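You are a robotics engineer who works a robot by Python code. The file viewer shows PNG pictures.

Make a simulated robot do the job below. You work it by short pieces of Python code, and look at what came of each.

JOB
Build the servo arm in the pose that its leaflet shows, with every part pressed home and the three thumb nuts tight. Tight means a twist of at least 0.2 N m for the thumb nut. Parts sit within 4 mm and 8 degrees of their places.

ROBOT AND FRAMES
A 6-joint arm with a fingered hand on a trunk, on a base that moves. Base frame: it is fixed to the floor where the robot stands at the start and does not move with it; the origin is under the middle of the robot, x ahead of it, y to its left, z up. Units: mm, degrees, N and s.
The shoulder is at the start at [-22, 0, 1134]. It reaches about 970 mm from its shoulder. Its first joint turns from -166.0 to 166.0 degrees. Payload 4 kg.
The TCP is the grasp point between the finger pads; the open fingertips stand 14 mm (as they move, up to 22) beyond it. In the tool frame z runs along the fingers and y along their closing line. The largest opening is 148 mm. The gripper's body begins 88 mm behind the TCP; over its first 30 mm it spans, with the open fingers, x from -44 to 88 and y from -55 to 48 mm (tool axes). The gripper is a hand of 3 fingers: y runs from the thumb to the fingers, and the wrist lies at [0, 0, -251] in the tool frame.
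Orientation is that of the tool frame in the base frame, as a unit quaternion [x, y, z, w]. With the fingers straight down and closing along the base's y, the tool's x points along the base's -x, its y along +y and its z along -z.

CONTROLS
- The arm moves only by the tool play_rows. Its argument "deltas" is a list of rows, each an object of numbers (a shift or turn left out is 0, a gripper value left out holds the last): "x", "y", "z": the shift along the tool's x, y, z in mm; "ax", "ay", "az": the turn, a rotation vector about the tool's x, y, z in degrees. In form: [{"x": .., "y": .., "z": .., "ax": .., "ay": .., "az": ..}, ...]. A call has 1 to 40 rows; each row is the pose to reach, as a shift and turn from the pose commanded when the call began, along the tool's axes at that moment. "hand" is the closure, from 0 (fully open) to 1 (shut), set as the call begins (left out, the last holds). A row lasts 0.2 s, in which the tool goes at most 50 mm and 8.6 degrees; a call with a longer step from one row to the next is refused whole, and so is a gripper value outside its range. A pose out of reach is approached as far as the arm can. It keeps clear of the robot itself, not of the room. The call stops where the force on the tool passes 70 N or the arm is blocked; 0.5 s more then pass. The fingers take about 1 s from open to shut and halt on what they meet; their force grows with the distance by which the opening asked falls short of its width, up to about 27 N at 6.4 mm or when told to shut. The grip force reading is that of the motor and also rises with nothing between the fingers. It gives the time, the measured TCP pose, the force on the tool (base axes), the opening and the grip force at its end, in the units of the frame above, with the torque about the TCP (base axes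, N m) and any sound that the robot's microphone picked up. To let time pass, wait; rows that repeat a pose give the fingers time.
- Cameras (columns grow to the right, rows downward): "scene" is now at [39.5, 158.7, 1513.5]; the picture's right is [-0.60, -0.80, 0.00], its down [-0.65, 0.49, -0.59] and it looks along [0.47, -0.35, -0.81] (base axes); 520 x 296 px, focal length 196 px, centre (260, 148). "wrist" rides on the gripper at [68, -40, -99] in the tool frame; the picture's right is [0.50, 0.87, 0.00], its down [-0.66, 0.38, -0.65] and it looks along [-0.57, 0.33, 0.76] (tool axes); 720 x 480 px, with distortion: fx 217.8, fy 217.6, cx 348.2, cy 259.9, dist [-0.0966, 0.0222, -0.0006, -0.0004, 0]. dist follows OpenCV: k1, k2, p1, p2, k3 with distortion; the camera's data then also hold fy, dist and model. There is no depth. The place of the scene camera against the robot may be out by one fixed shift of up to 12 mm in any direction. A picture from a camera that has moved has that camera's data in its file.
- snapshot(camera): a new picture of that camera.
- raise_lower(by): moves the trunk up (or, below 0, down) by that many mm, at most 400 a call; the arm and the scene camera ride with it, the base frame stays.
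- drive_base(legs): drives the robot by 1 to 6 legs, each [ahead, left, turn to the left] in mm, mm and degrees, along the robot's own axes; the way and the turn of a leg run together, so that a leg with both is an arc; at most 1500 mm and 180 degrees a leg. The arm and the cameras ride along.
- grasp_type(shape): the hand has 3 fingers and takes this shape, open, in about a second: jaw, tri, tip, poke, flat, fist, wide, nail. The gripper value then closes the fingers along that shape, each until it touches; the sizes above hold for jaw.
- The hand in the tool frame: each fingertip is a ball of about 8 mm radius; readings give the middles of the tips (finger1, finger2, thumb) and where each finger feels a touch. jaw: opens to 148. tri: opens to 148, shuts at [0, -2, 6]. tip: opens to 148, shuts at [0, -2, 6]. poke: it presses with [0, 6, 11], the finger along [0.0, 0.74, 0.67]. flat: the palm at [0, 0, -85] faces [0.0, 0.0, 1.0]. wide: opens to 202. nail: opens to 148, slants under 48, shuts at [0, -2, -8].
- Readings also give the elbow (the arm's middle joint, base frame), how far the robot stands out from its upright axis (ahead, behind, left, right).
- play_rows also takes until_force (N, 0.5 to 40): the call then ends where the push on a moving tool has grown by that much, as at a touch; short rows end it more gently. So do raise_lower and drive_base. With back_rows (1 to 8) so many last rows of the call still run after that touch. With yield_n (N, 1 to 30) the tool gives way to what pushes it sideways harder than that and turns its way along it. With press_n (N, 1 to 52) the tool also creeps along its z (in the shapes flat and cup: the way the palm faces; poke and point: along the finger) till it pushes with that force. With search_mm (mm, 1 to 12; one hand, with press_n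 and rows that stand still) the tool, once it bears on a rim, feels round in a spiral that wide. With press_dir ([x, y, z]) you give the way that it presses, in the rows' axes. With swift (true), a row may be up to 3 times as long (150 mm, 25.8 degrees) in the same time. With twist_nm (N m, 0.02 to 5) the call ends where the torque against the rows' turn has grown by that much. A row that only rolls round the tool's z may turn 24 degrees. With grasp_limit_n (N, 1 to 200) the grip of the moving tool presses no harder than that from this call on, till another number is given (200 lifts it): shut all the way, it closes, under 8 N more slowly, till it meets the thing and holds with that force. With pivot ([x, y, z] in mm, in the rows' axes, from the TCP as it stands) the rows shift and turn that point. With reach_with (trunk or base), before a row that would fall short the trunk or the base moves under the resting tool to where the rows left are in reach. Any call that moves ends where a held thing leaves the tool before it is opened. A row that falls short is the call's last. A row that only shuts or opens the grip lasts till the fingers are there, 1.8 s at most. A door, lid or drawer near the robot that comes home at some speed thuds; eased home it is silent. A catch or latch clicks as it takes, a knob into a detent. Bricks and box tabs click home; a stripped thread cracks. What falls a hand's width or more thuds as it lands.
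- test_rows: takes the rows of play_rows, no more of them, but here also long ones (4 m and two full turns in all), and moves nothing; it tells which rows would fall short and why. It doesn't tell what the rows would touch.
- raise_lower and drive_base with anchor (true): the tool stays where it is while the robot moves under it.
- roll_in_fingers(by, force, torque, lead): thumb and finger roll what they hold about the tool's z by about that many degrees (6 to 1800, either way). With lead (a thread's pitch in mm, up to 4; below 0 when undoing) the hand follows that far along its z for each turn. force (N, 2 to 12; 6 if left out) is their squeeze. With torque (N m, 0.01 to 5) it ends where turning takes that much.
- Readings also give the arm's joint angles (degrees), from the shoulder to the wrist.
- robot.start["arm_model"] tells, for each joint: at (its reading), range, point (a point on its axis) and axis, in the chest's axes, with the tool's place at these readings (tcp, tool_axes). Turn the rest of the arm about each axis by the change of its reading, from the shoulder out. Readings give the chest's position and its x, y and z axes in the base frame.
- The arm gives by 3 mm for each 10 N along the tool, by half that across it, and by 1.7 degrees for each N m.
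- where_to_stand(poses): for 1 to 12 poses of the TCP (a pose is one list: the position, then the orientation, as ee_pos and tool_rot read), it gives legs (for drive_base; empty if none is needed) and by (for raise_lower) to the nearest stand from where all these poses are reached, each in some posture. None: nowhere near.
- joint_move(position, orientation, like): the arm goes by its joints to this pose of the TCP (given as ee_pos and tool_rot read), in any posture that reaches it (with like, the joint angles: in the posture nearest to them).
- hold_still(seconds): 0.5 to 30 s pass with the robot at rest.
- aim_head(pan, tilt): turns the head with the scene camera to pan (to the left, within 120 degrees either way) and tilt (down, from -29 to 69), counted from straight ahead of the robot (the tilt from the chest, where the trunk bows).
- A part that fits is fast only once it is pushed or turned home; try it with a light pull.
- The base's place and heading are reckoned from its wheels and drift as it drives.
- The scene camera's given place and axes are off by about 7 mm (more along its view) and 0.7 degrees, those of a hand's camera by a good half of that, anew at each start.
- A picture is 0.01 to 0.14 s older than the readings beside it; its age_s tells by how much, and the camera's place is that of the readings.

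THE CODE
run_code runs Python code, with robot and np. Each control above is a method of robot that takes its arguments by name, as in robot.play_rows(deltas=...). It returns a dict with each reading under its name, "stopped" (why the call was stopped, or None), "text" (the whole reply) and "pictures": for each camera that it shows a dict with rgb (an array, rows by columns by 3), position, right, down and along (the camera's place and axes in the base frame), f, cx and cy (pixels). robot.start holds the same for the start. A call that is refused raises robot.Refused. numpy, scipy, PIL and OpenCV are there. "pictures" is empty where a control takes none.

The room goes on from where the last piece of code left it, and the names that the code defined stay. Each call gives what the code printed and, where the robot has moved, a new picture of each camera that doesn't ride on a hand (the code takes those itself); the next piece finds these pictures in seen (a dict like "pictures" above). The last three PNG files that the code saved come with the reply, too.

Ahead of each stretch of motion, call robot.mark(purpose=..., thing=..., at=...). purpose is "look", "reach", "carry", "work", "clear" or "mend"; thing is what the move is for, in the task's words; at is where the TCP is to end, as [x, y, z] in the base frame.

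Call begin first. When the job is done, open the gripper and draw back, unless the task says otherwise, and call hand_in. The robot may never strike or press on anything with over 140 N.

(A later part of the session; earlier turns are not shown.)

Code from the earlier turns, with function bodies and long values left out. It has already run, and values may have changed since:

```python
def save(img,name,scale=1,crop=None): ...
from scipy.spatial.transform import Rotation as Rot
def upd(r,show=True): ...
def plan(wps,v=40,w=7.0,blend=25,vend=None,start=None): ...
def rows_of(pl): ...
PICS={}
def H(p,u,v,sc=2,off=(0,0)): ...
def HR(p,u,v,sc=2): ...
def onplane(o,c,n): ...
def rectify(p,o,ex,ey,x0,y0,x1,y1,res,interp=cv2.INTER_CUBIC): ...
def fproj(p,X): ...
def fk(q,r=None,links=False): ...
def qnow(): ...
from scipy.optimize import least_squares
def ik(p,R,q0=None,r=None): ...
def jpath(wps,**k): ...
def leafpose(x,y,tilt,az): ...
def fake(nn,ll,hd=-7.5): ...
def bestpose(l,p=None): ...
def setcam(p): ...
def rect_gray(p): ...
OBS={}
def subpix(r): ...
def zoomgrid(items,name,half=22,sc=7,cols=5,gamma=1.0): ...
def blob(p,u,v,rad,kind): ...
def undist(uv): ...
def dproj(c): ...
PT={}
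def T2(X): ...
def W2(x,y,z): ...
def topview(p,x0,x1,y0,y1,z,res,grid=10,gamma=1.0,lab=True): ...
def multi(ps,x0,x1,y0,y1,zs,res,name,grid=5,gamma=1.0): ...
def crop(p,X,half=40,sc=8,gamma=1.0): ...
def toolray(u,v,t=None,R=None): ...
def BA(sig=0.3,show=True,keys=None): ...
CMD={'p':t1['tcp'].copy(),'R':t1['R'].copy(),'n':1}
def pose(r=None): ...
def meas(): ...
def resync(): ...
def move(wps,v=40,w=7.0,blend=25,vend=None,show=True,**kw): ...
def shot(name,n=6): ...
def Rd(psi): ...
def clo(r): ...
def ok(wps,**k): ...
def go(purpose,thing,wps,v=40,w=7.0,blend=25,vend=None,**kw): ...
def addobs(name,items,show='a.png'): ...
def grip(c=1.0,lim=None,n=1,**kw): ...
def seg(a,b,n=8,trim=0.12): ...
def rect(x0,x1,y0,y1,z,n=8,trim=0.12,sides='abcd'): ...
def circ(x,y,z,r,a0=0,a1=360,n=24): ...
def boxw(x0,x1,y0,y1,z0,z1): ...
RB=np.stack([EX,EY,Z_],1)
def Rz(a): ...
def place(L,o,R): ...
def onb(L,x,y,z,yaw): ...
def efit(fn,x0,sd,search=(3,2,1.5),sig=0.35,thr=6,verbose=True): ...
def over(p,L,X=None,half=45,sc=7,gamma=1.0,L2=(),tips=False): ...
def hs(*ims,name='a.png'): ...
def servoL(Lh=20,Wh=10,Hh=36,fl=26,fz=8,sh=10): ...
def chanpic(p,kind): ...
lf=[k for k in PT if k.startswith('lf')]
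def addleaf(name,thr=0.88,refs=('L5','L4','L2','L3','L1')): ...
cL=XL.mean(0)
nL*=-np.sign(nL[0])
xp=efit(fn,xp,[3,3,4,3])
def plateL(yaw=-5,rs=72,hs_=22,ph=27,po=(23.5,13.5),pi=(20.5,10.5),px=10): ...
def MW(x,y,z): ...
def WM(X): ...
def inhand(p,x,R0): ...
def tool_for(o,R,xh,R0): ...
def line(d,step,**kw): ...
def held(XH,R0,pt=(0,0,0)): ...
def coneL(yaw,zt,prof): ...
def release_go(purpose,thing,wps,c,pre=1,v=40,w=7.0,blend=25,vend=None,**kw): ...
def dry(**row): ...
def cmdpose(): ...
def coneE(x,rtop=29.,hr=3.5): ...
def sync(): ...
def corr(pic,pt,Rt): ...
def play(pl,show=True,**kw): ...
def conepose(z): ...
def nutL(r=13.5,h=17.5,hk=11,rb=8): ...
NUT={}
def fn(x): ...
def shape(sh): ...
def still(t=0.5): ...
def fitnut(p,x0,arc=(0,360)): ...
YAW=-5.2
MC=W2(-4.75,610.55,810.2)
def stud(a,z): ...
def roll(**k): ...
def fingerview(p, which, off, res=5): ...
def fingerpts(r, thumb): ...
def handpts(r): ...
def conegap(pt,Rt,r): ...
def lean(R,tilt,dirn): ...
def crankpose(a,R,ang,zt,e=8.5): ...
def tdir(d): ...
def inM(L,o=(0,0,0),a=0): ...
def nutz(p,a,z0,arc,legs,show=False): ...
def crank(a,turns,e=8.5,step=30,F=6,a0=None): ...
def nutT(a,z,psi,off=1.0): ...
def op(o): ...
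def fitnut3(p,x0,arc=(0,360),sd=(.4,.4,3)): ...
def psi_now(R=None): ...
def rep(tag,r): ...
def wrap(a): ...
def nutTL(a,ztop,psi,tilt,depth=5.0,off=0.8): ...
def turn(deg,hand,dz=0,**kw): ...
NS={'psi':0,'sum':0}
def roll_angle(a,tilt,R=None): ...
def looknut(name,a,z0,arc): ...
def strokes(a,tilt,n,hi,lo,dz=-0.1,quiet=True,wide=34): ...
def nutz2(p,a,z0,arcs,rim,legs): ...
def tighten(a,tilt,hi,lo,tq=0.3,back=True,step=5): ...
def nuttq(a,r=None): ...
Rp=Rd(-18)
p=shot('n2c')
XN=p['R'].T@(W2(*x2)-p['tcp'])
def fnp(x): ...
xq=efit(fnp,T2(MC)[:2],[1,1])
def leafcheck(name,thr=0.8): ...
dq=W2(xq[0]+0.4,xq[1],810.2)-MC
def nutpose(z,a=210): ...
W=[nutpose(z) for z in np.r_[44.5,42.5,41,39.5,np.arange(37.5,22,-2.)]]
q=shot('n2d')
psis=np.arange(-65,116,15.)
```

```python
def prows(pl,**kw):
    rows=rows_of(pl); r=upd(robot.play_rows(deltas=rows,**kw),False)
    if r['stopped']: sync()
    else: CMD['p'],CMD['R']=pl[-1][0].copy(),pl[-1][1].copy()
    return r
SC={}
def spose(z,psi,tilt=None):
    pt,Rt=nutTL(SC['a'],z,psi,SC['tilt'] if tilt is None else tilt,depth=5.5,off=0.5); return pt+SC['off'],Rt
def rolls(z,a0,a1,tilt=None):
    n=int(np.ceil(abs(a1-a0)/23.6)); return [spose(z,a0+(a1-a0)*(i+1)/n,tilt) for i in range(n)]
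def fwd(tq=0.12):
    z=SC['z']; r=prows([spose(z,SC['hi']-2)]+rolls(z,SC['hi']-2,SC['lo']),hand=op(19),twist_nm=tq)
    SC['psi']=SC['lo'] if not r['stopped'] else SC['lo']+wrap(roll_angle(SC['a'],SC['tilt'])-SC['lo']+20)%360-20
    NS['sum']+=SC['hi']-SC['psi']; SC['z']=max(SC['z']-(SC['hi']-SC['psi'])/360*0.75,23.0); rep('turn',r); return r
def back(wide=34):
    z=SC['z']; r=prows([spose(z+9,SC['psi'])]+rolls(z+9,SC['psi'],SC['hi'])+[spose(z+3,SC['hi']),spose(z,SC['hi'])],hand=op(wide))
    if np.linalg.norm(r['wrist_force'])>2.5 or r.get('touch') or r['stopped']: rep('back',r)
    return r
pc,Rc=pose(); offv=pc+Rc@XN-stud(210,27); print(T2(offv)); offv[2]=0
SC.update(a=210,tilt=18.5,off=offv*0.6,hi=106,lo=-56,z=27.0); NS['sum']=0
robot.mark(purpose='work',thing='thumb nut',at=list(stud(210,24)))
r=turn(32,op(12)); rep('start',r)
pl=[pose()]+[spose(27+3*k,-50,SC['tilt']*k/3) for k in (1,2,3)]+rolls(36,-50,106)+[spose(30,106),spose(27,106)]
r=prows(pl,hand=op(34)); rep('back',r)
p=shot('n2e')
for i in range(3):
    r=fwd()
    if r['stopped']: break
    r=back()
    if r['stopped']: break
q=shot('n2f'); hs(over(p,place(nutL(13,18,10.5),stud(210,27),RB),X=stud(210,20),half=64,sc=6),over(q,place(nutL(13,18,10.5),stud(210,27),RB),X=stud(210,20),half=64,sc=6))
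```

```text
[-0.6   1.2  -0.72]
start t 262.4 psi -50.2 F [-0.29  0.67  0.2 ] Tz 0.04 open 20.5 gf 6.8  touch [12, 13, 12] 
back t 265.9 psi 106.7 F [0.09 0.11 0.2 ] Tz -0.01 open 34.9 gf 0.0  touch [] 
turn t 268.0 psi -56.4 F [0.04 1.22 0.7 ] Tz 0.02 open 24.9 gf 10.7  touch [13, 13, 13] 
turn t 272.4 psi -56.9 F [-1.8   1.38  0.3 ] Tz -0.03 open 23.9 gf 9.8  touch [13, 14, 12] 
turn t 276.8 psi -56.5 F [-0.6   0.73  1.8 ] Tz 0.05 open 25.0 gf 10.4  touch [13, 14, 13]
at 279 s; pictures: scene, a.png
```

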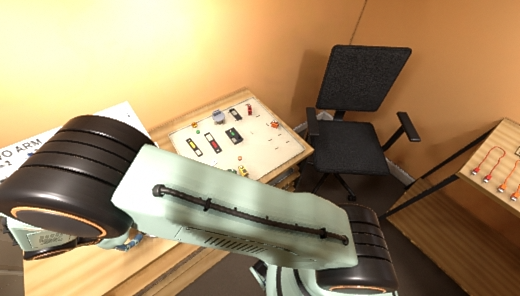

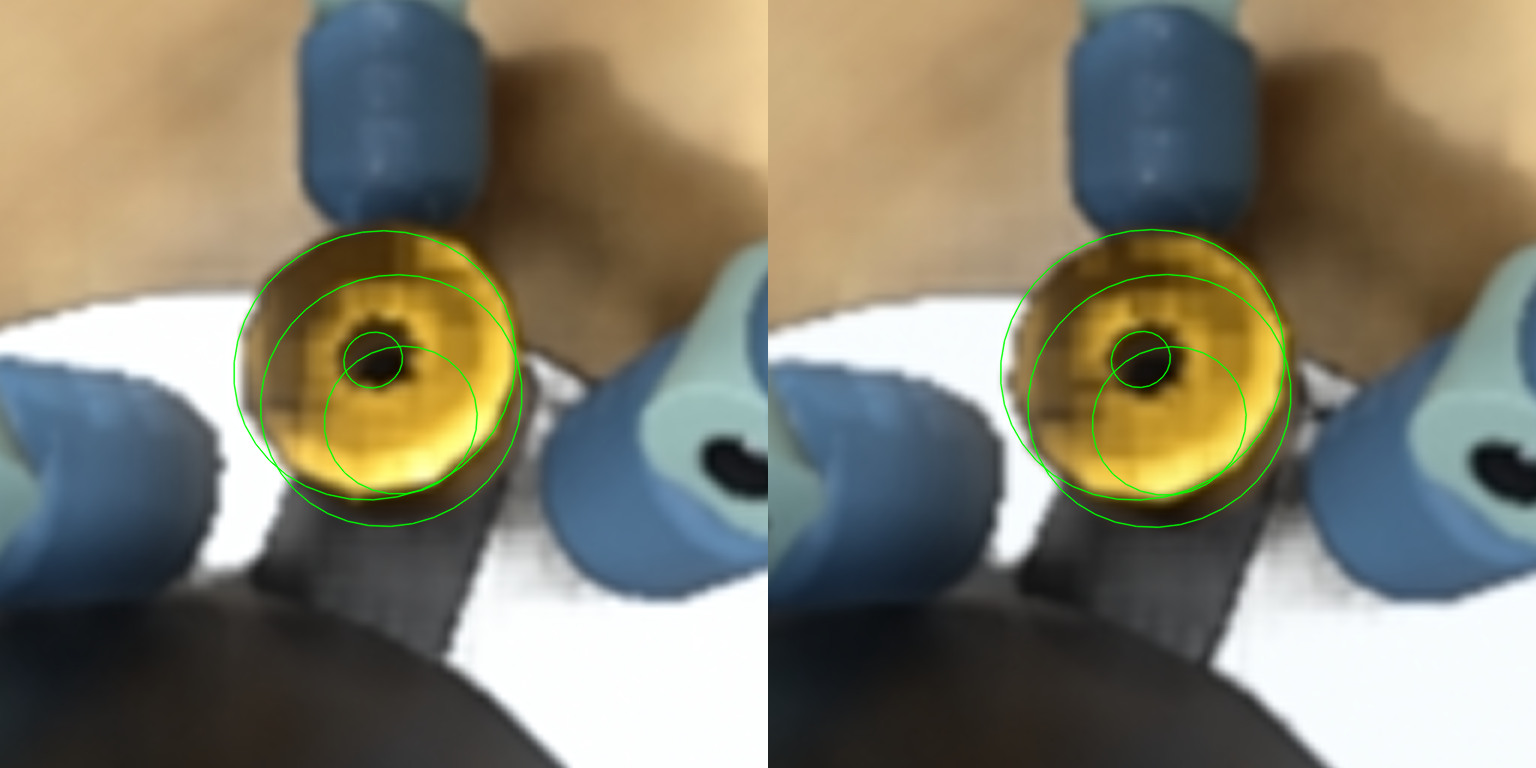

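```python
for i in range(12):
    r=fwd()
    if r['stopped'] or r['torque'][2]>0.11: break
    r=back()
    if r['stopped']: break
print(NS,SC['psi'],SC['z'])
q=shot('n2g'); hs(over(q,place(nutL(13,18,10.5),stud(210,23),RB),X=stud(210,20),half=64,sc=6))
```

```text
turn t 281.2 psi -56.7 F [-1.32  2.35  1.3 ] Tz 0.05 open 27.0 gf 10.0  touch [12, 13, 13] 
turn t 285.6 psi -56.8 F [-1.02  2.39  2.5 ] Tz 0.04 open 24.7 gf 10.2  touch [13, 14, 13] 
turn t 290.1 psi -56.5 F [-1.19  2.16  2.1 ] Tz 0.06 open 26.6 gf 9.6  touch [12, 14, 13] 
turn t 294.7 psi -56.6 F [-3.49  1.25  0.4 ] Tz 0.03 open 25.5 gf 9.6  touch [12, 13, 13] 
turn t 299.1 psi -56.4 F [-2.14  1.73  3.  ] Tz 0.02 open 26.3 gf 10.0  touch [12, 13, 13] 
turn t 303.5 psi -56.6 F [-1.89  2.07  3.  ] Tz 0.04 open 26.4 gf 10.1  touch [13, 14, 13] 
turn t 307.9 psi -56.8 F [-2.75  0.95  3.1 ] Tz 0.04 open 27.1 gf 9.5  touch [12, 13, 13] 
turn t 312.6 psi -55.7 F [-0.35  1.87  2.  ] Tz 0.12 open 25.6 gf 10.0  touch [12, 14, 14] stopped in row 8: the torque grew by the amount asked; the c
{'psi': 0, 'sum': np.float64(1781.3885083425089)} -55.38850834250894 23.28877394095312
at 313 s; pictures: scene, a.png
```

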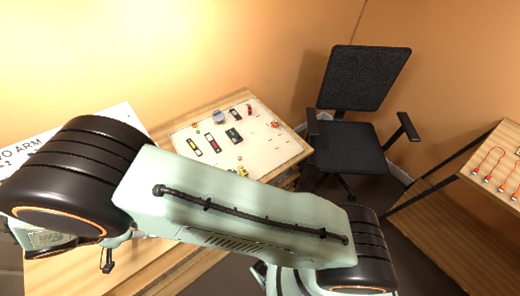

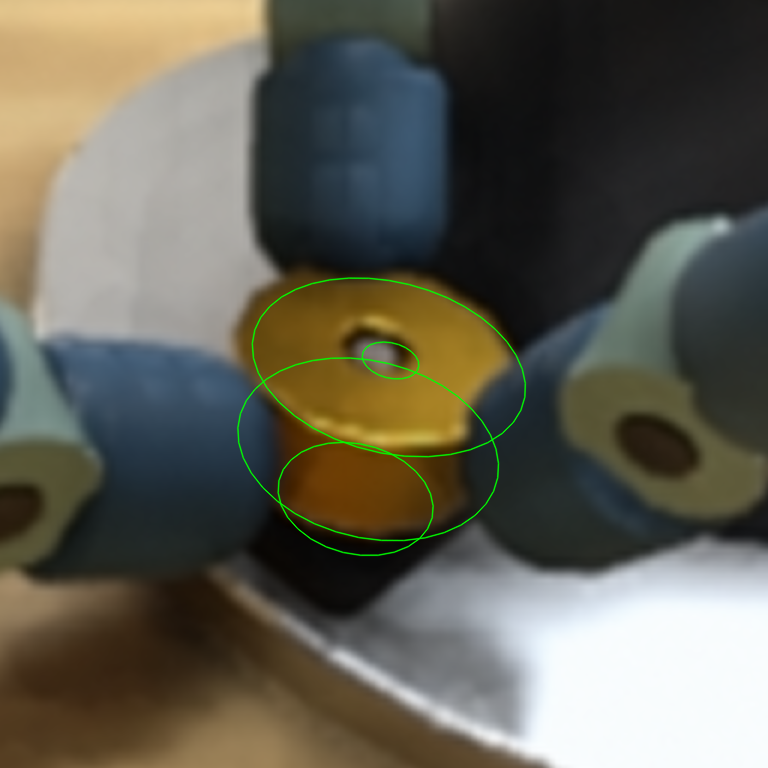

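```python
SC.update(off=W2(-1.0,0.9,0),tilt=8,z=23.0)
print([round(conegap(*nutTL(210,23,ps,8,depth=5.5,off=0.5),r_),1) for ps,r_ in((-10,23.5),(-56,19.5),(-56,23.5))])
def regrip(psi,tilt,wide=32):
    p_,R_=pose(); pl=[(p_,R_)]+plan([spose(SC['z'],psi,tilt)],v=10,w=8,vend=6); return prows(pl,hand=op(wide))
r=regrip(-10,8); rep('back',r)
for i in range(3):
    r=tighten(210,8,-10,-55,tq=0.32,back=i>0,step=5); print(nuttq(210))
    if r['stopped'] or nuttq(210)>0.29: break
q=shot('n2h'); hs(over(q,[],X=stud(210,20),half=64,sc=6))
```

```text
[np.float64(-2.1), np.float64(-1.3), np.float64(-2.8)]
back t 315.3 psi -10.3 F [ 0.69  0.09 -0.2 ] Tz 0.01 open 33.0 gf 0.0  touch [] 
tighten t 318.6 psi -54.8 F [-3.2  -3.25  0.6 ] Tz 0.2 open 20.9 gf 24.8  touch [10, 14, 12] 
0.20390805306791115
tighten t 324.1 psi -46.5 F [-0.39  2.17  0.4 ] Tz 0.34 open 26.6 gf 25.0  touch [11, 14, 12] stopped in row 10: the torque grew by the amount asked; the 
0.3327609394865424
at 324 s; pictures: scene, a.png
```

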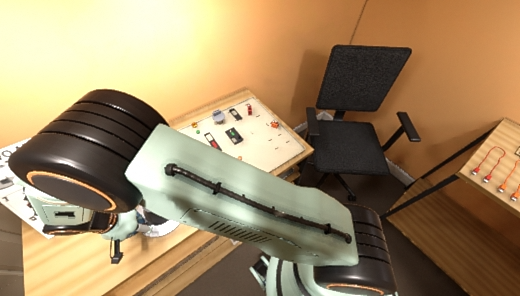

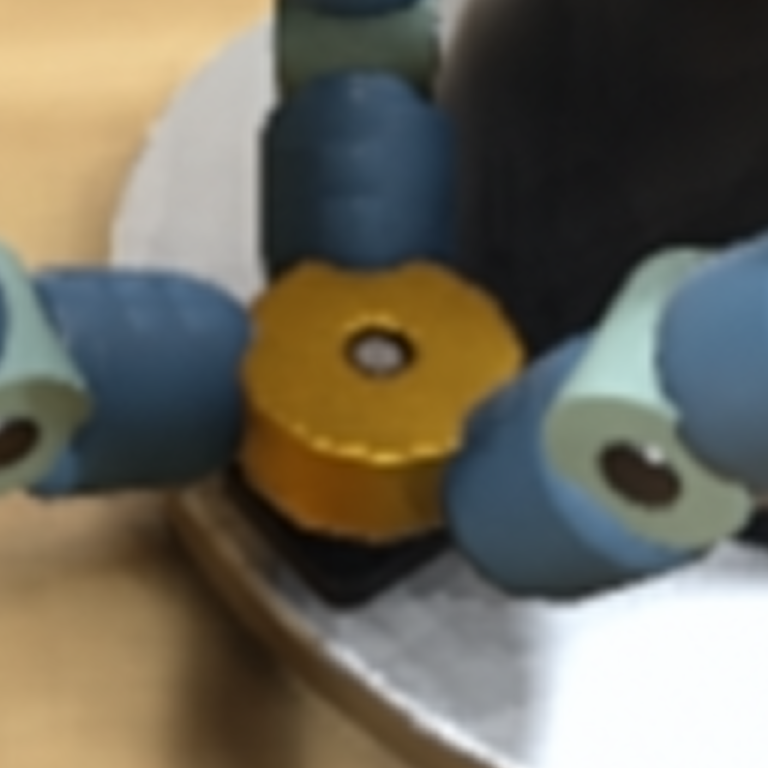

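```python
NUT[1]=np.array([269.3,905.5,822.2]);Cn=W2(*NUT[1])
for tl in (0,3,5,7):
    R=lean(Rd(30),tl,-90); print(tl,ik(Cn+[0,0,1],R,np.array([-5,70,35,0,65,-115.])),ik(Cn+[0,0,60],R,np.array([-5,70,35,0,65,-115.])))
def bodypts():
    P=[handpts(25)]
    an=np.linspace(0,2*np.pi,24,endpoint=False)
    for z in np.arange(-88,-260,-15): P.append(np.c_[58*np.cos(an),58*np.sin(an),np.full(24,z)])
    P.append(np.array([[x,y,z] for x in(50,88) for y in(-55,-20) for z in(-85,-100,-120)],float))
    return np.vstack(P)
BP=bodypts()
def leafgap(pt,Rt):
    Q=pt+BP@Rt.T; return ((Q-cL)@nL).min()
psis=np.arange(-175,0,15.);print(psis)
for tilt in (15,17,18.5):
    print(tilt,'leaf',np.array([leafgap(*nutTL(90,23,ps,tilt,depth=5.5,off=0.5)) for ps in psis]).round(0))
    print(tilt,'cone',np.array([conegap(*nutTL(90,23,ps,tilt,depth=5.5,off=0.5),19.5) for ps in psis]).round(1))
    print(ik(*nutTL(90,25,-15,tilt),np.array([-27,56,69,5,61,-61.])))
```

```text
0 (array([  -1.96,   81.9 ,   12.07,   -0.24,   78.43, -118.18]), np.float64(4.426616066545105)) (array([  -1.98,   77.24,   12.07,   -0.24,   83.31, -118.18]), np.float64(2.5023346926255936))
3 (array([  -2.  ,   74.18,   28.35,   -0.36,   67.41, -118.07]), np.float64(2.368118981967918e-13)) (array([  -2.02,   68.18,   31.02,   -0.36,   70.74, -118.07]), np.float64(4.602117074707846e-13))
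5 (array([  -2.02,   70.54,   36.17,   -0.45,   61.23, -117.98]), np.float64(2.1814426582022437e-12)) (array([  -2.04,   64.83,   38.11,   -0.44,   65.  , -117.99]), np.float64(3.4597669183315675e-10))
7 (array([  -2.04,   67.89,   42.  ,   -0.56,   56.06, -117.88]), np.float64(8.484322920580163e-11)) (array([  -2.06,   62.26,   43.65,   -0.54,   60.04, -117.9 ]), np.float64(1.8735391872242745e-13))
[-175. -160. -145. -130. -115. -100.  -85.  -70.  -55.  -40.  -25.  -10.]
15 leaf [-2.  8.  8. 10. 15. 24. 26. 17. 10.  8.  8. 10.]
15 cone [ 1.6  7.4  7.1  2.6  0.4  0.3 -0.2  0.8  4.   9.   5.2 -0.3]
(array([-26.55,  56.22,  67.89,   5.29,  62.46, -51.42]), np.float64(1.0723677974809657e-10))
17 leaf [-6.  5.  6.  8. 13. 22. 22. 15.  8.  6.  6.  8.]
17 cone [2.3 7.9 7.6 3.3 1.2 1.3 1.3 1.6 4.7 9.3 5.7 0.5]
(array([-26.14,  57.6 ,  65.29,   6.23,  65.48, -52.13]), np.float64(8.827794337078302e-14))
18.5 leaf [-8.  2.  5.  6. 12. 20. 20. 13.  7.  5.  5.  6.]
18.5 cone [2.8 8.3 7.9 3.9 1.8 1.6 1.5 2.2 5.2 9.6 6.2 1.1]
(array([-25.85,  58.68,  63.25,   6.89,  67.77, -52.58]), np.float64(4.629363439290207e-13))
at 324 s; pictures: none, as the robot has not moved
```

```python
p_,R_=pose(); Rg=lean(Rd(-90),4,-90)
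release_go('reach','thumb nut',[(p_+W2(-6,-3,30),lean(Rd(-40),4,205)),(p_+W2(0,0,85),Rd(-45)),(W2(150,690,925),Rd(-70)),(Cn+W2(0,-10,85),Rg),(Cn+[0,0,36],Rg)],op(34),pre=2,blend=22,vend=8,grasp_limit_n=10)
p=shot('n1a'); x=fitnut3(p,NUT[1],sd=(3,3,.3)); print('in tool',p['R'].T@(W2(*x)-p['tcp']))
hs(over(p,onb(nutL(13,18,10.5),*x,0),X=p['tcp'],half=130,sc=4,tips=True))
save(topview(p,220,330,850,950,812,8,10),'b.png')
```

```text
t 329.2 bench [268.47 905.61 860.05] off [-0.83  0.11  1.85] [ 0.18  0.12 -0.02] F [-0.44  0.25 -0.4 ] T [-0.03 -0.   -0.01] open 35.1 gf 0.1
    fingertips: [[20.8, 12.6, 5.1], [-20.7, 11.9, 5.9], [-0.6, -24.4, 4.4]]
    joint angles: [-2.1, 68.6, 0.0, 34.0, -0.3, 66.2, 2.1]
fit [269.74 905.89 822.58] +- [0.17 0.13 0.27] n 41 / 42 rms px 0.29
in tool [-1.25 -2.15 37.56]
at 329 s; pictures: scene, a.png, b.png
```

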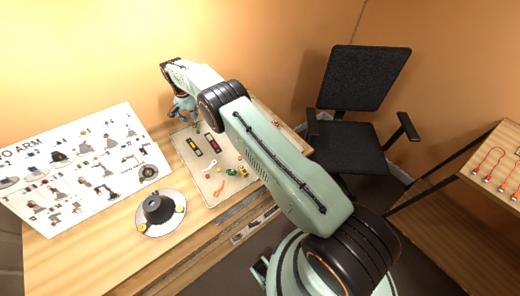

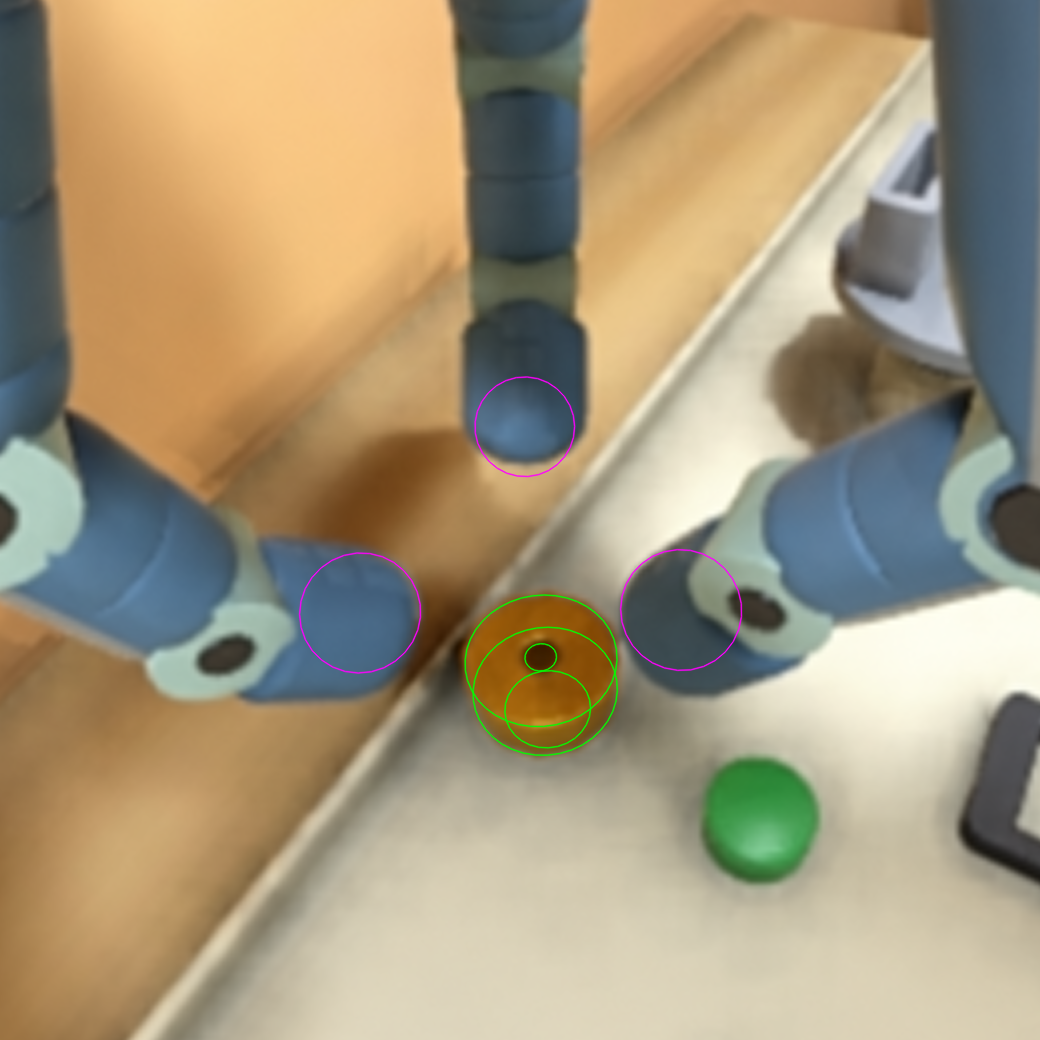

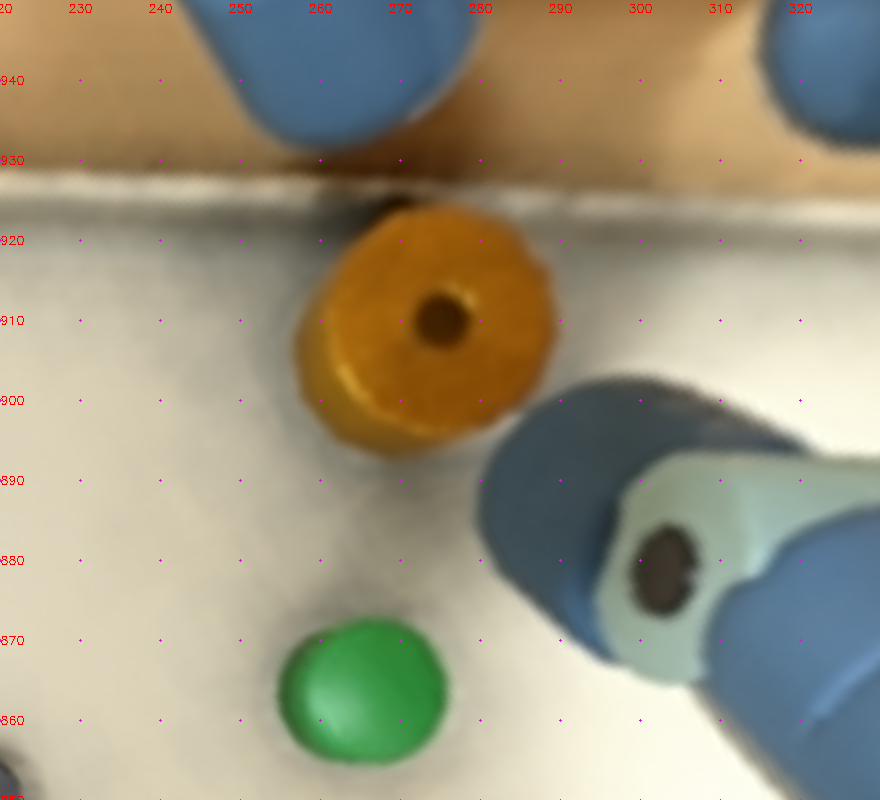

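```python
pt,Rt=corr(p,W2(*x)-[0,0,5]-Rg@[0,0,6],Rg)
r=go('reach','thumb nut',[(pt+[0,0,20],Rt),(pt,Rt)],v=14,blend=8,vend=4)
r=grip(1.0,lim=10)
p=shot('n1b')
def fitnut6(p,x0,arc,arcb):
    def fn(x):
        o,R=inhand(p,x,np.diag([1,-1,-1.]))
        return [(chanpic(p,'o'),place([circ(0,0,0,13.05,*arc,30),circ(0,0,-x[6],13.05,*arcb,12)],o,R)),(p,place([circ(0,0,0,3.1,0,360,12)],o,R))]
    x=efit(fn,x0,[2,2,.3,4,4,.01,.2],search=(3,2,1.5)); return x,[l for _,L in fn(x) for l in L]
xa,La=fitnut6(PICS['n2b'],[0,0,1,0,0,0,11],(120,300),(15,45))
xb,Lb=fitnut6(p,[0,0,1,0,0,0,11],(120,300),(15,45))
hs(over(PICS['n2b'],La,half=50,sc=7),over(p,Lb,half=50,sc=7))
```

```text
t 330.7 bench [270.56 905.21 826.65] off [ 0.08 -0.43  5.09] [ 0.62 -0.02 -0.11] F [ 1.52 -0.81  9.6 ] T [ 0.14 -0.13  0.01] open 35.1 gf 0.1
    fingertips: [[20.5, 11.8, 5.6], [-21.1, 11.6, 4.7], [-0.6, -24.4, 4.4]]
    touch: [[19.9, 17.0, 13.9], [-16.3, 15.4, 14.3], -]
    joint angles: [-2.0, 71.8, 0.0, 33.0, -0.6, 63.7, 2.1]
t 332.1 bench [270.59 905.23 824.44] off [ 0.12 -0.41  2.88] [ 0.32  0.17 -0.1 ] F [1.38 0.99 4.7 ] T [-0.01 -0.    0.  ] open 23.5 gf 10.3
    mean force: [-0.58, -2.06, 7.96]
    fingertips: [[14.5, 10.8, 6.2], [-17.0, 9.4, 5.4], [0.8, -17.2, 4.6]]
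    touch: [[10.0, 6.0, 4.5], [-12.6, 6.0, 4.7], [0.5, -12.2, 6.2]]
    joint angles: [-1.9, 72.2, 0.0, 32.5, -0.4, 64.1, 2.0]
fit [-0.6   0.14  0.85  1.61 -1.12 -0.   11.07] +- [0.17 0.12 0.24 0.82 0.69 0.01 0.15] n 54 / 54 rms px 0.16
fit [-1.32  0.47  1.44  5.45 -0.27 -0.   10.6 ] +- [0.18 0.12 0.25 0.78 0.73 0.01 0.14] n 52 / 54 rms px 0.22
at 332 s; pictures: scene, a.png
```

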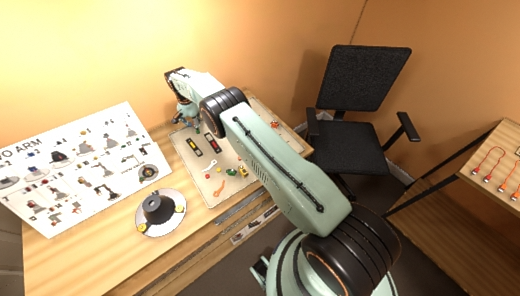

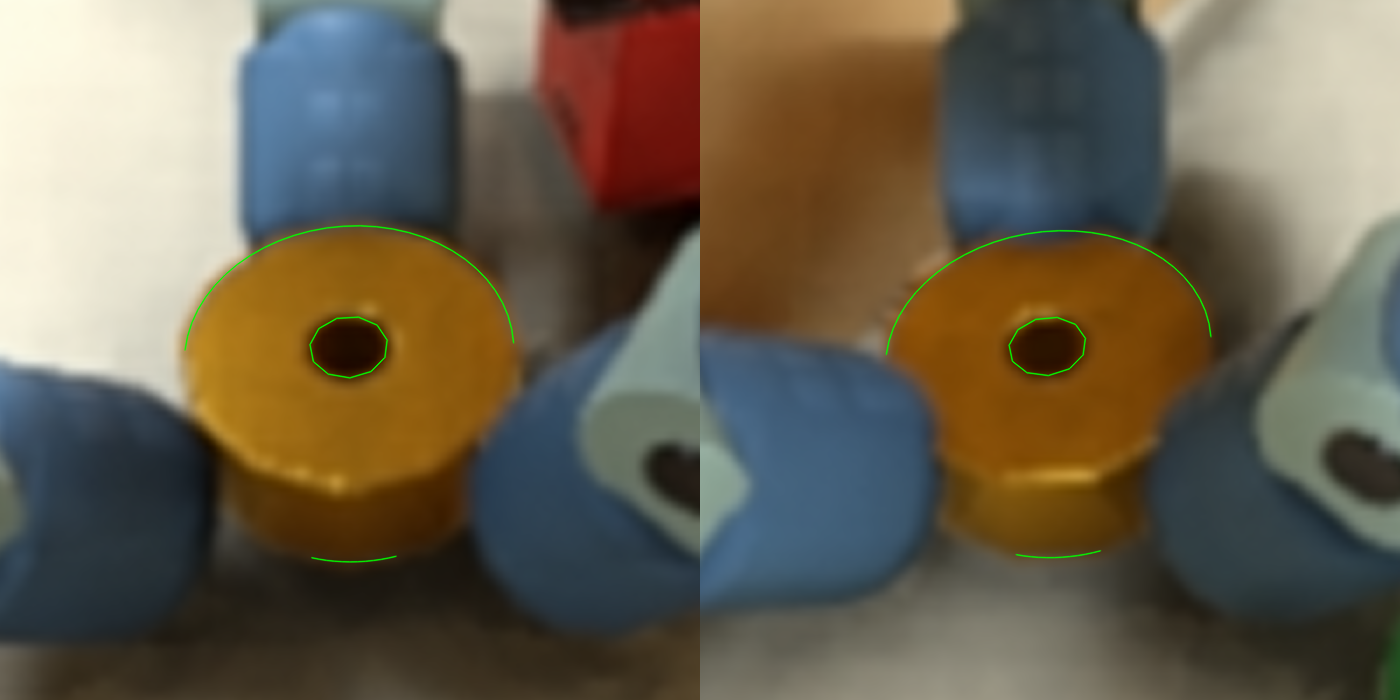

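```python
p_,R_=sync(); Rp=lean(Rd(-142),3.5,-142)
print([round(conegap(stud(90,z),Rp,19),1) for z in (100,80,60,45,28)])
W=[(p_+W2(0,-4,60),R_),(W2(215,720,915),Rd(-105)),(stud(90,108),Rp),(stud(90,48),Rp)]
print(min(leafgap(*w_) for w_ in plan(W) if T2(w_[0])[0]<200))
go('carry','thumb nut',W,blend=25,vend=6)
p=shot('n1c')
xb,Lb=fitnut6(p,xb,(120,300),(15,45)); XN=xb[:3]
def fnp(x): return [(p,onb([circ(0,0,0,xp[3],100,190,40)],x[0],x[1],xp[2],0))]
xq=efit(fnp,T2(MC)[:2],[1,1])
hs(over(p,Lb+fnp(xq)[0][1],X=p['tcp']+[0,0,-20],half=170,sc=3.5,L2=[l-W2(*xp[:3])+W2(*xq,xp[2]) for l in plateL(YAW)[:6]]))
```

```text
[np.float64(29.8), np.float64(19.5), np.float64(13.6), np.float64(8.1), np.float64(2.5)]
35.715236895250506
t 335.6 bench [  2.35 682.15 858.55] off [ 0.58 -0.1   0.35] [-0.2  -0.04  0.07] F [-0.67  0.52 -0.4 ] T [ 0.02  0.02 -0.01] open 22.8 gf 9.8
    fingertips: [[15.5, 8.0, 5.4], [-15.6, 8.9, 3.5], [0.4, -19.0, 5.9]]
    touch: [[11.6, 5.2, 6.2], [-10.8, 6.6, 5.1], [0.7, -14.2, 6.5]]
    joint angles: [-31.6, 45.9, 0.0, 85.0, -10.4, 43.3, 90.8]
fit [ 0.12 -0.27  1.76  2.79 -1.63  0.   10.46] +- [0.18 0.13 0.25 0.87 0.88 0.01 0.15] n 53 / 54 rms px 0.24
fit [ -2.86 611.1 ] +- [0.05 0.09] n 39 / 40 rms px 0.31
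at 336 s; pictures: scene, a.png
```

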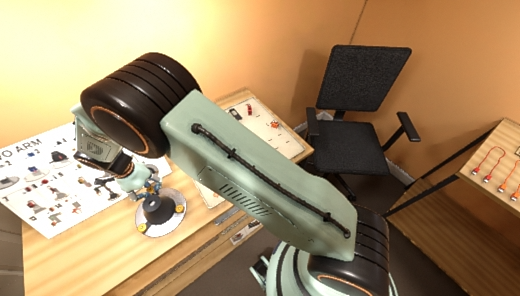

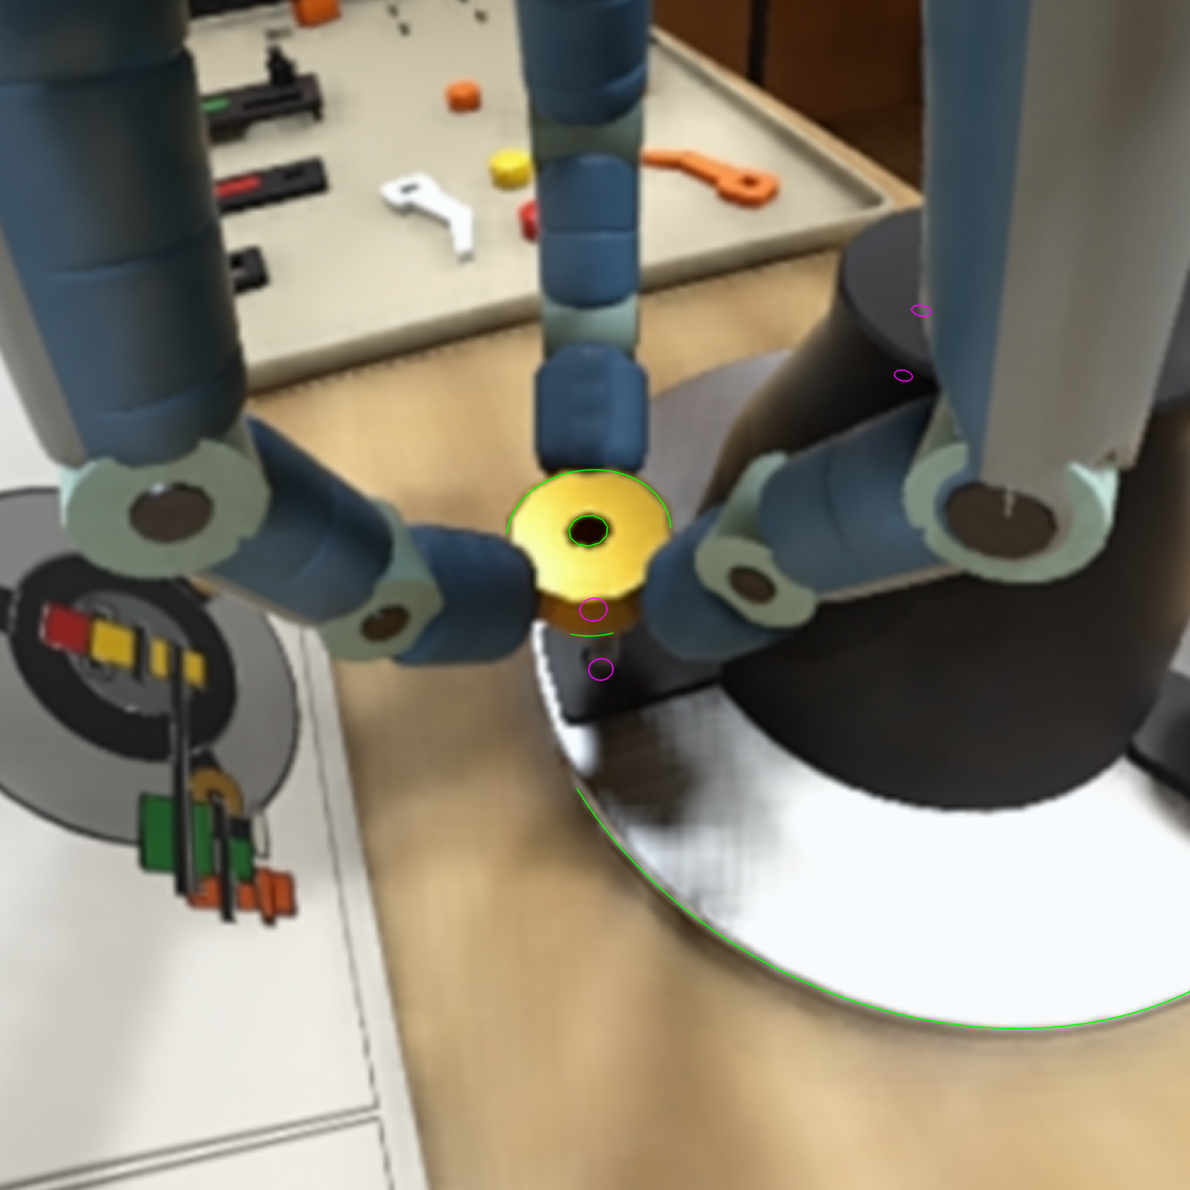

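```python
leafcheck('n1c')
c=T2(stud(90,0))
hs(topview(p,c[0]-25,c[0]+25,c[1]-25,c[1]+25,815.2,12,5,0.45),over(p,inM([circ(72,0,z,2.5) for z in (5,10,22)]+rect(50,82.9,-11,11,5,2,0),a=90),X=stud(90,5),half=30,sc=10,gamma=0.45))
print(c,T2(p['tcp']+p['R']@XN))
```

```text
n1c 9 [0.   0.33]
n1c 9 world appears shifted by [ 1.02  0.25 -0.77] [ 0.03 -0.05 -0.  ]
[  1.78 682.25 810.2 ] [  2.15 682.46 856.5 ]
at 336 s; pictures: a.png
```

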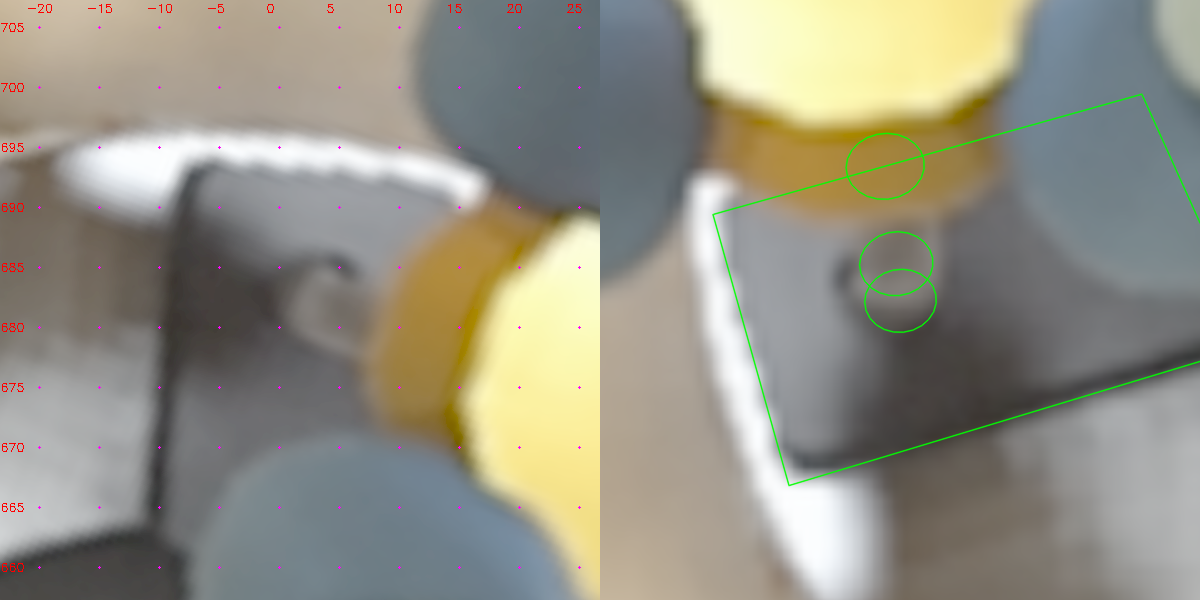

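```python
o,R=inhand(p,np.r_[xb[:3],3.0,-0.8,0],np.diag([1,-1,-1.])); bot=o+R@[0,0,-18]; print(T2(bot),T2(R[:,2]))
d=W2(3.0,681.8,0)-bot; d[2]=0; pc,Rc=pose(); z0=WM(o)[2]
W=[(pc+d+[0,0,z-z0],Rc) for z in np.r_[44.5,42.5,41,39.5,np.arange(37.5,22,-2.)]]
robot.mark(purpose='carry',thing='thumb nut',at=list(W[-3][0]))
r=play(W,until_force=3)
print('nut top from stud',held(np.r_[XN,0,0,0],np.eye(3))-WM(stud(90,0)))
q=shot('n1d')
hs(over(q,place(nutL(13,18,10.5),q['tcp']+q['R']@XN,RB),X=q['tcp']+[0,0,-10],half=80,sc=6,L2=plateL(YAW)[:6]))
```

```text
[  2.44 682.31 838.5 ] [-0.02  0.01  1.  ]
t 338.4 bench [  3.23 681.2  839.78] off [ 1.11 -0.98  0.22] [-0.11  0.04  0.15] F [ 1.   -1.48 -0.3 ] T [ 0.04  0.03 -0.01] open 23.6 gf 10.4
    fingertips: [[15.5, 8.0, 5.4], [-16.8, 8.8, 5.5], [-0.5, -17.6, 5.0]]
    touch: [[11.5, 6.3, 6.3], [-12.0, 8.4, 4.8], [1.4, -12.8, 4.9]]
    joint angles: [-31.5, 47.7, 0.0, 85.1, -10.7, 41.3, 91.0]
    stopped in row 12: the force on the tool changed by as much as was asked; the commanded pose now lies on the row's line, as far along as the tool got
nut top from stud [ 1.34 -0.95 27.8 ]
at 338 s; pictures: scene, a.png
```

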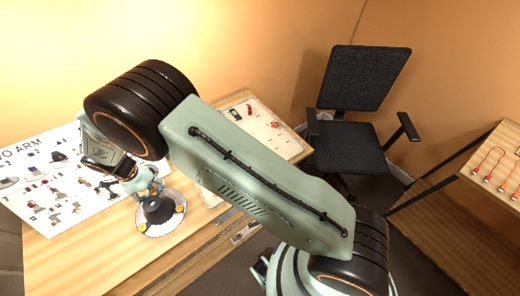

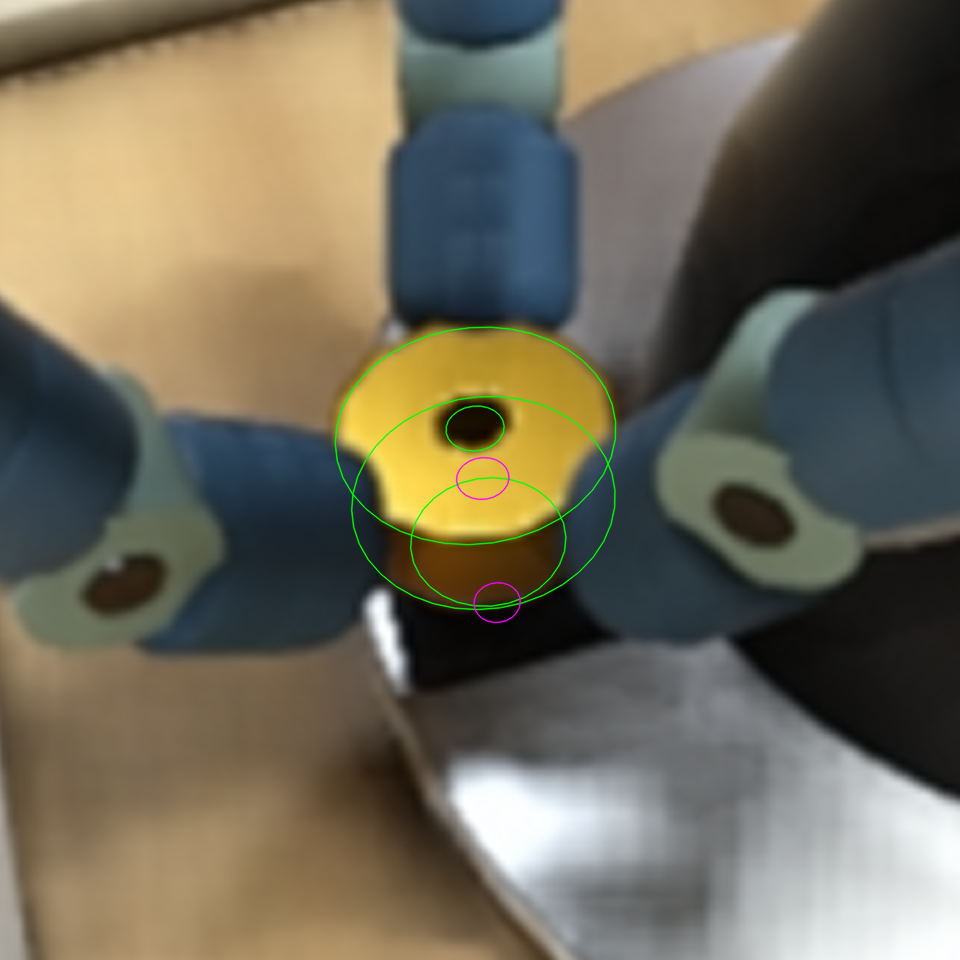

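```python
SC.update(a=90,tilt=17,off=W2(0.5,-0.3,0),hi=-14,lo=-145,z=27.3); NS['sum']=0
robot.mark(purpose='work',thing='thumb nut',at=list(stud(90,24)))
r=turn(26,op(12)); rep('start',r)
pl=[pose()]+plan([spose(36.3,-135,17)],v=12,w=8,vend=10)+rolls(36.3,-135,-14)+[spose(30.3,-14),spose(27.3,-14)]
print(min(leafgap(*w_) for w_ in pl),min(conegap(*w_,25) for w_ in pl[1:]))
r=prows(pl,hand=op(34)); rep('back',r)
p=shot('n1e')
for i in range(3):
    r=fwd()
    if r['stopped']: break
    r=back()
    if r['stopped']: break
q=shot('n1f'); hs(over(p,place(nutL(13,18,10.5),stud(90,27),RB),X=stud(90,20),half=64,sc=6),over(q,place(nutL(13,18,10.5),stud(90,27),RB),X=stud(90,20),half=64,sc=6))
```

```text
start t 339.3 psi -168.3 F [0.17 0.22 0.9 ] Tz 0.02 open 23.5 gf 9.6  touch [12, 14, 13] 
9.153329734871226 0.5050480600826444
back t 343.3 psi -13.4 F [-0.24  0.27  0.1 ] Tz -0.03 open 32.5 gf 0.0  touch [] 
turn t 345.1 psi -146.5 F [2.24 2.11 0.3 ] Tz 0.03 open 24.4 gf 9.8  touch [12, 14, 14] 
turn t 349.4 psi -146.4 F [3.56 1.28 0.1 ] Tz 0.05 open 27.0 gf 9.9  touch [12, 13, 14] 
turn t 353.7 psi -146.4 F [0.17 0.22 0.3 ] Tz 0.02 open 25.9 gf 8.1  touch [12, 13, 14]
at 356 s; pictures: scene, a.png
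```

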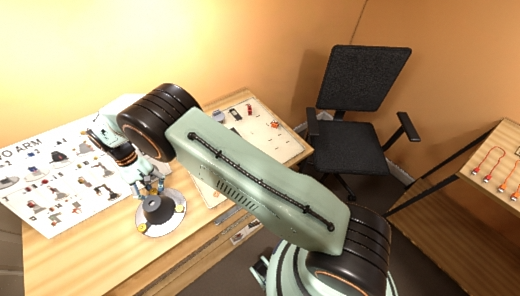

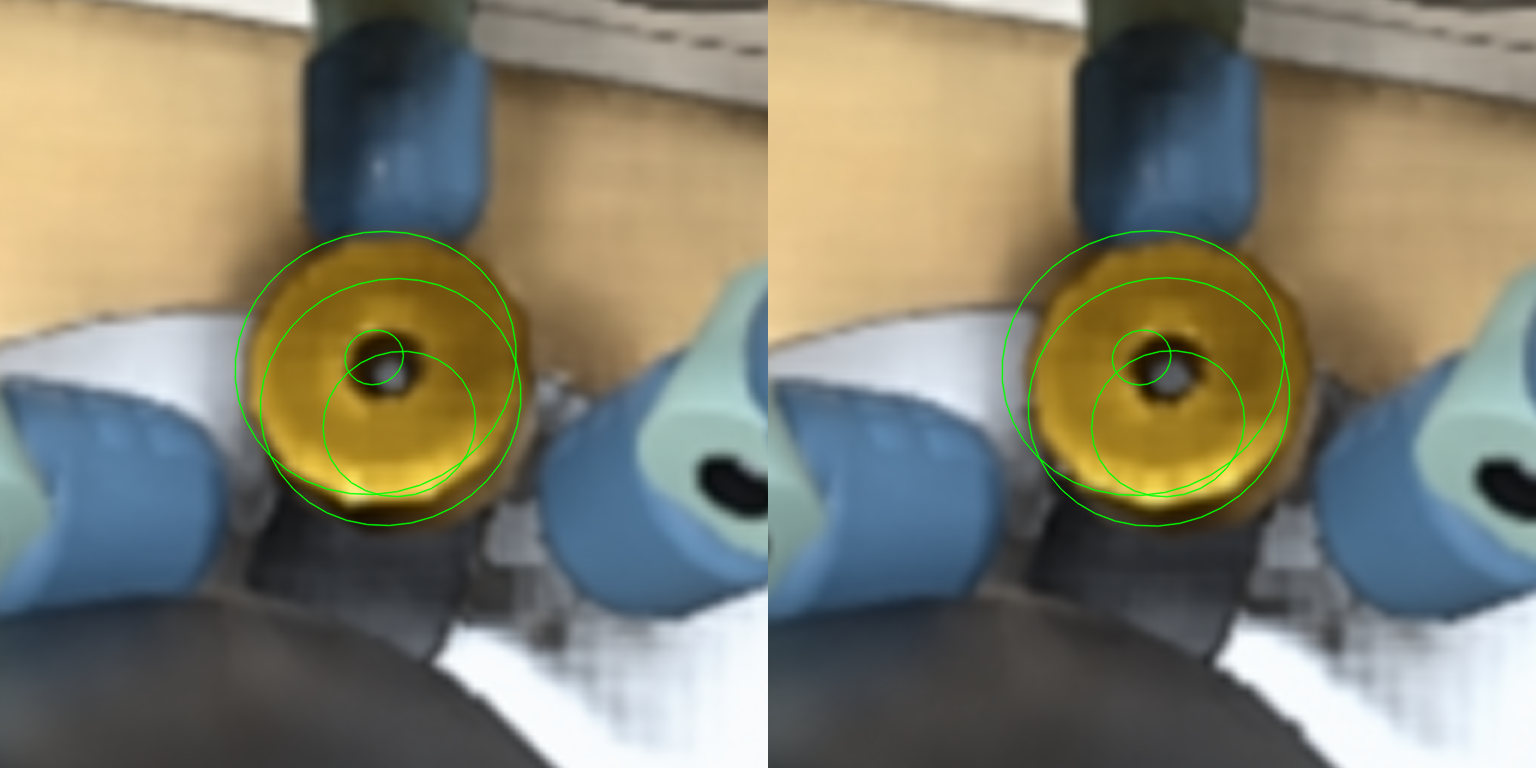

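```python
SC['off']=W2(1.6,-0.8,0)
for i in range(15):
    r=fwd()
    if r['stopped'] or r['torque'][2]>0.11: break
    r=back()
    if r['stopped']: break
print(NS,SC['psi'],SC['z'])
q=shot('n1g'); hs(over(q,place(nutL(13,18,10.5),stud(90,23)+SC['off'],RB),X=stud(90,20),half=64,sc=6))
```

```text
turn t 357.7 psi -146.4 F [-0.54 -0.47  2.8 ] Tz 0.04 open 25.7 gf 10.0  touch [14, 13, 15] 
back t 359.8 psi -13.6 F [-0.43  0.95  0.9 ] Tz 0.01 open 34.0 gf 0.0  touch [31, None, None] 
turn t 361.8 psi -146.8 F [-0.43  3.27  1.7 ] Tz 0.0 open 26.0 gf 9.8  touch [13, 14, 14] 
turn t 366.1 psi -146.5 F [-2.82  3.06 -0.3 ] Tz 0.04 open 24.7 gf 9.7  touch [12, 14, 13] 
turn t 369.8 psi -97.8 F [-3.06  2.52  0.6 ] Tz -0.09 open 23.4 gf 9.7  touch [12, 13, 18] stopped in row 7: the torque grew by the amount asked; the c
{'psi': 0, 'sum': np.float64(869.4732777163123)} -97.47327771631225 25.488597338091015
at 370 s; pictures: scene, a.png
```

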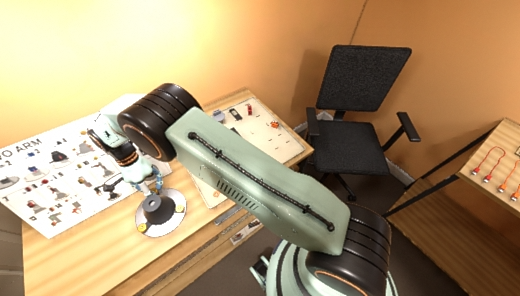

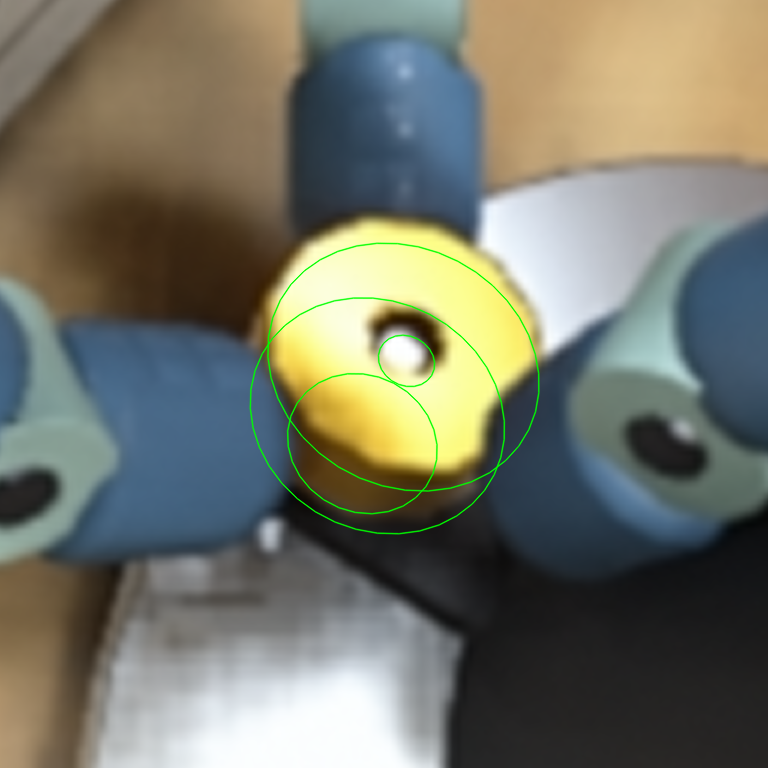

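```python
SC.update(off=W2(1.4,0.2,0),tilt=18)
r=prows([spose(SC['z']+0.7,SC['psi']-2)]+rolls(SC['z']+0.7,SC['psi']-2,SC['lo']),hand=op(19),twist_nm=0.14); rep('turn',r)
SC['psi']=SC['lo'];NS['sum']+=47;SC['z']+=0.5
if not r['stopped']:
  r=back()
  for i in range(12):
    r=fwd()
    if r['stopped'] or r['torque'][2]>0.11: break
    r=back()
    if r['stopped']: break
print(NS,SC['psi'],SC['z'])
q=shot('n1g'); hs(over(q,place(nutL(13,18,10.5),stud(90,23)+W2(1.5,-.8,0),RB),X=stud(90,20),half=64,sc=6))
```

```text
turn t 371.3 psi -146.4 F [ 2.02  0.77 -0.3 ] Tz 0.01 open 23.6 gf 7.6  touch [13, 13, 14] 
turn t 375.3 psi -146.6 F [-2.52  0.78  0.2 ] Tz 0.03 open 24.4 gf 7.8  touch [12, 14, 14] 
turn t 379.4 psi -146.5 F [ 0.97 -4.31  3.6 ] Tz 0.03 open 23.6 gf 9.8  touch [12, 13, 15] 
turn t 383.4 psi -146.5 F [0.48 0.16 3.  ] Tz 0.05 open 25.6 gf 9.8  touch [12, 13, 14] 
turn t 387.5 psi -146.2 F [-0.03 -0.51  1.8 ] Tz 0.06 open 24.1 gf 7.5  touch [13, 13, 14] 
turn t 391.6 psi -146.5 F [-0.35 -3.48  1.5 ] Tz 0.01 open 23.7 gf 10.1  touch [13, 14, 14] 
turn t 395.5 psi -146.4 F [2.5  0.93 2.4 ] Tz -0.01 open 24.7 gf 9.7  touch [11, 13, 14] 
turn t 400.0 psi -146.3 F [0.23 0.53 0.9 ] Tz 0.04 open 21.9 gf 9.9  touch [13, 13, 13] stopped in row 7: the torque grew by the amount asked; the c
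{'psi': 0, 'sum': np.float64(1833.2394304344602)} -144.7661527181481 24.078667853261535
at 400 s; pictures: scene, a.png
```

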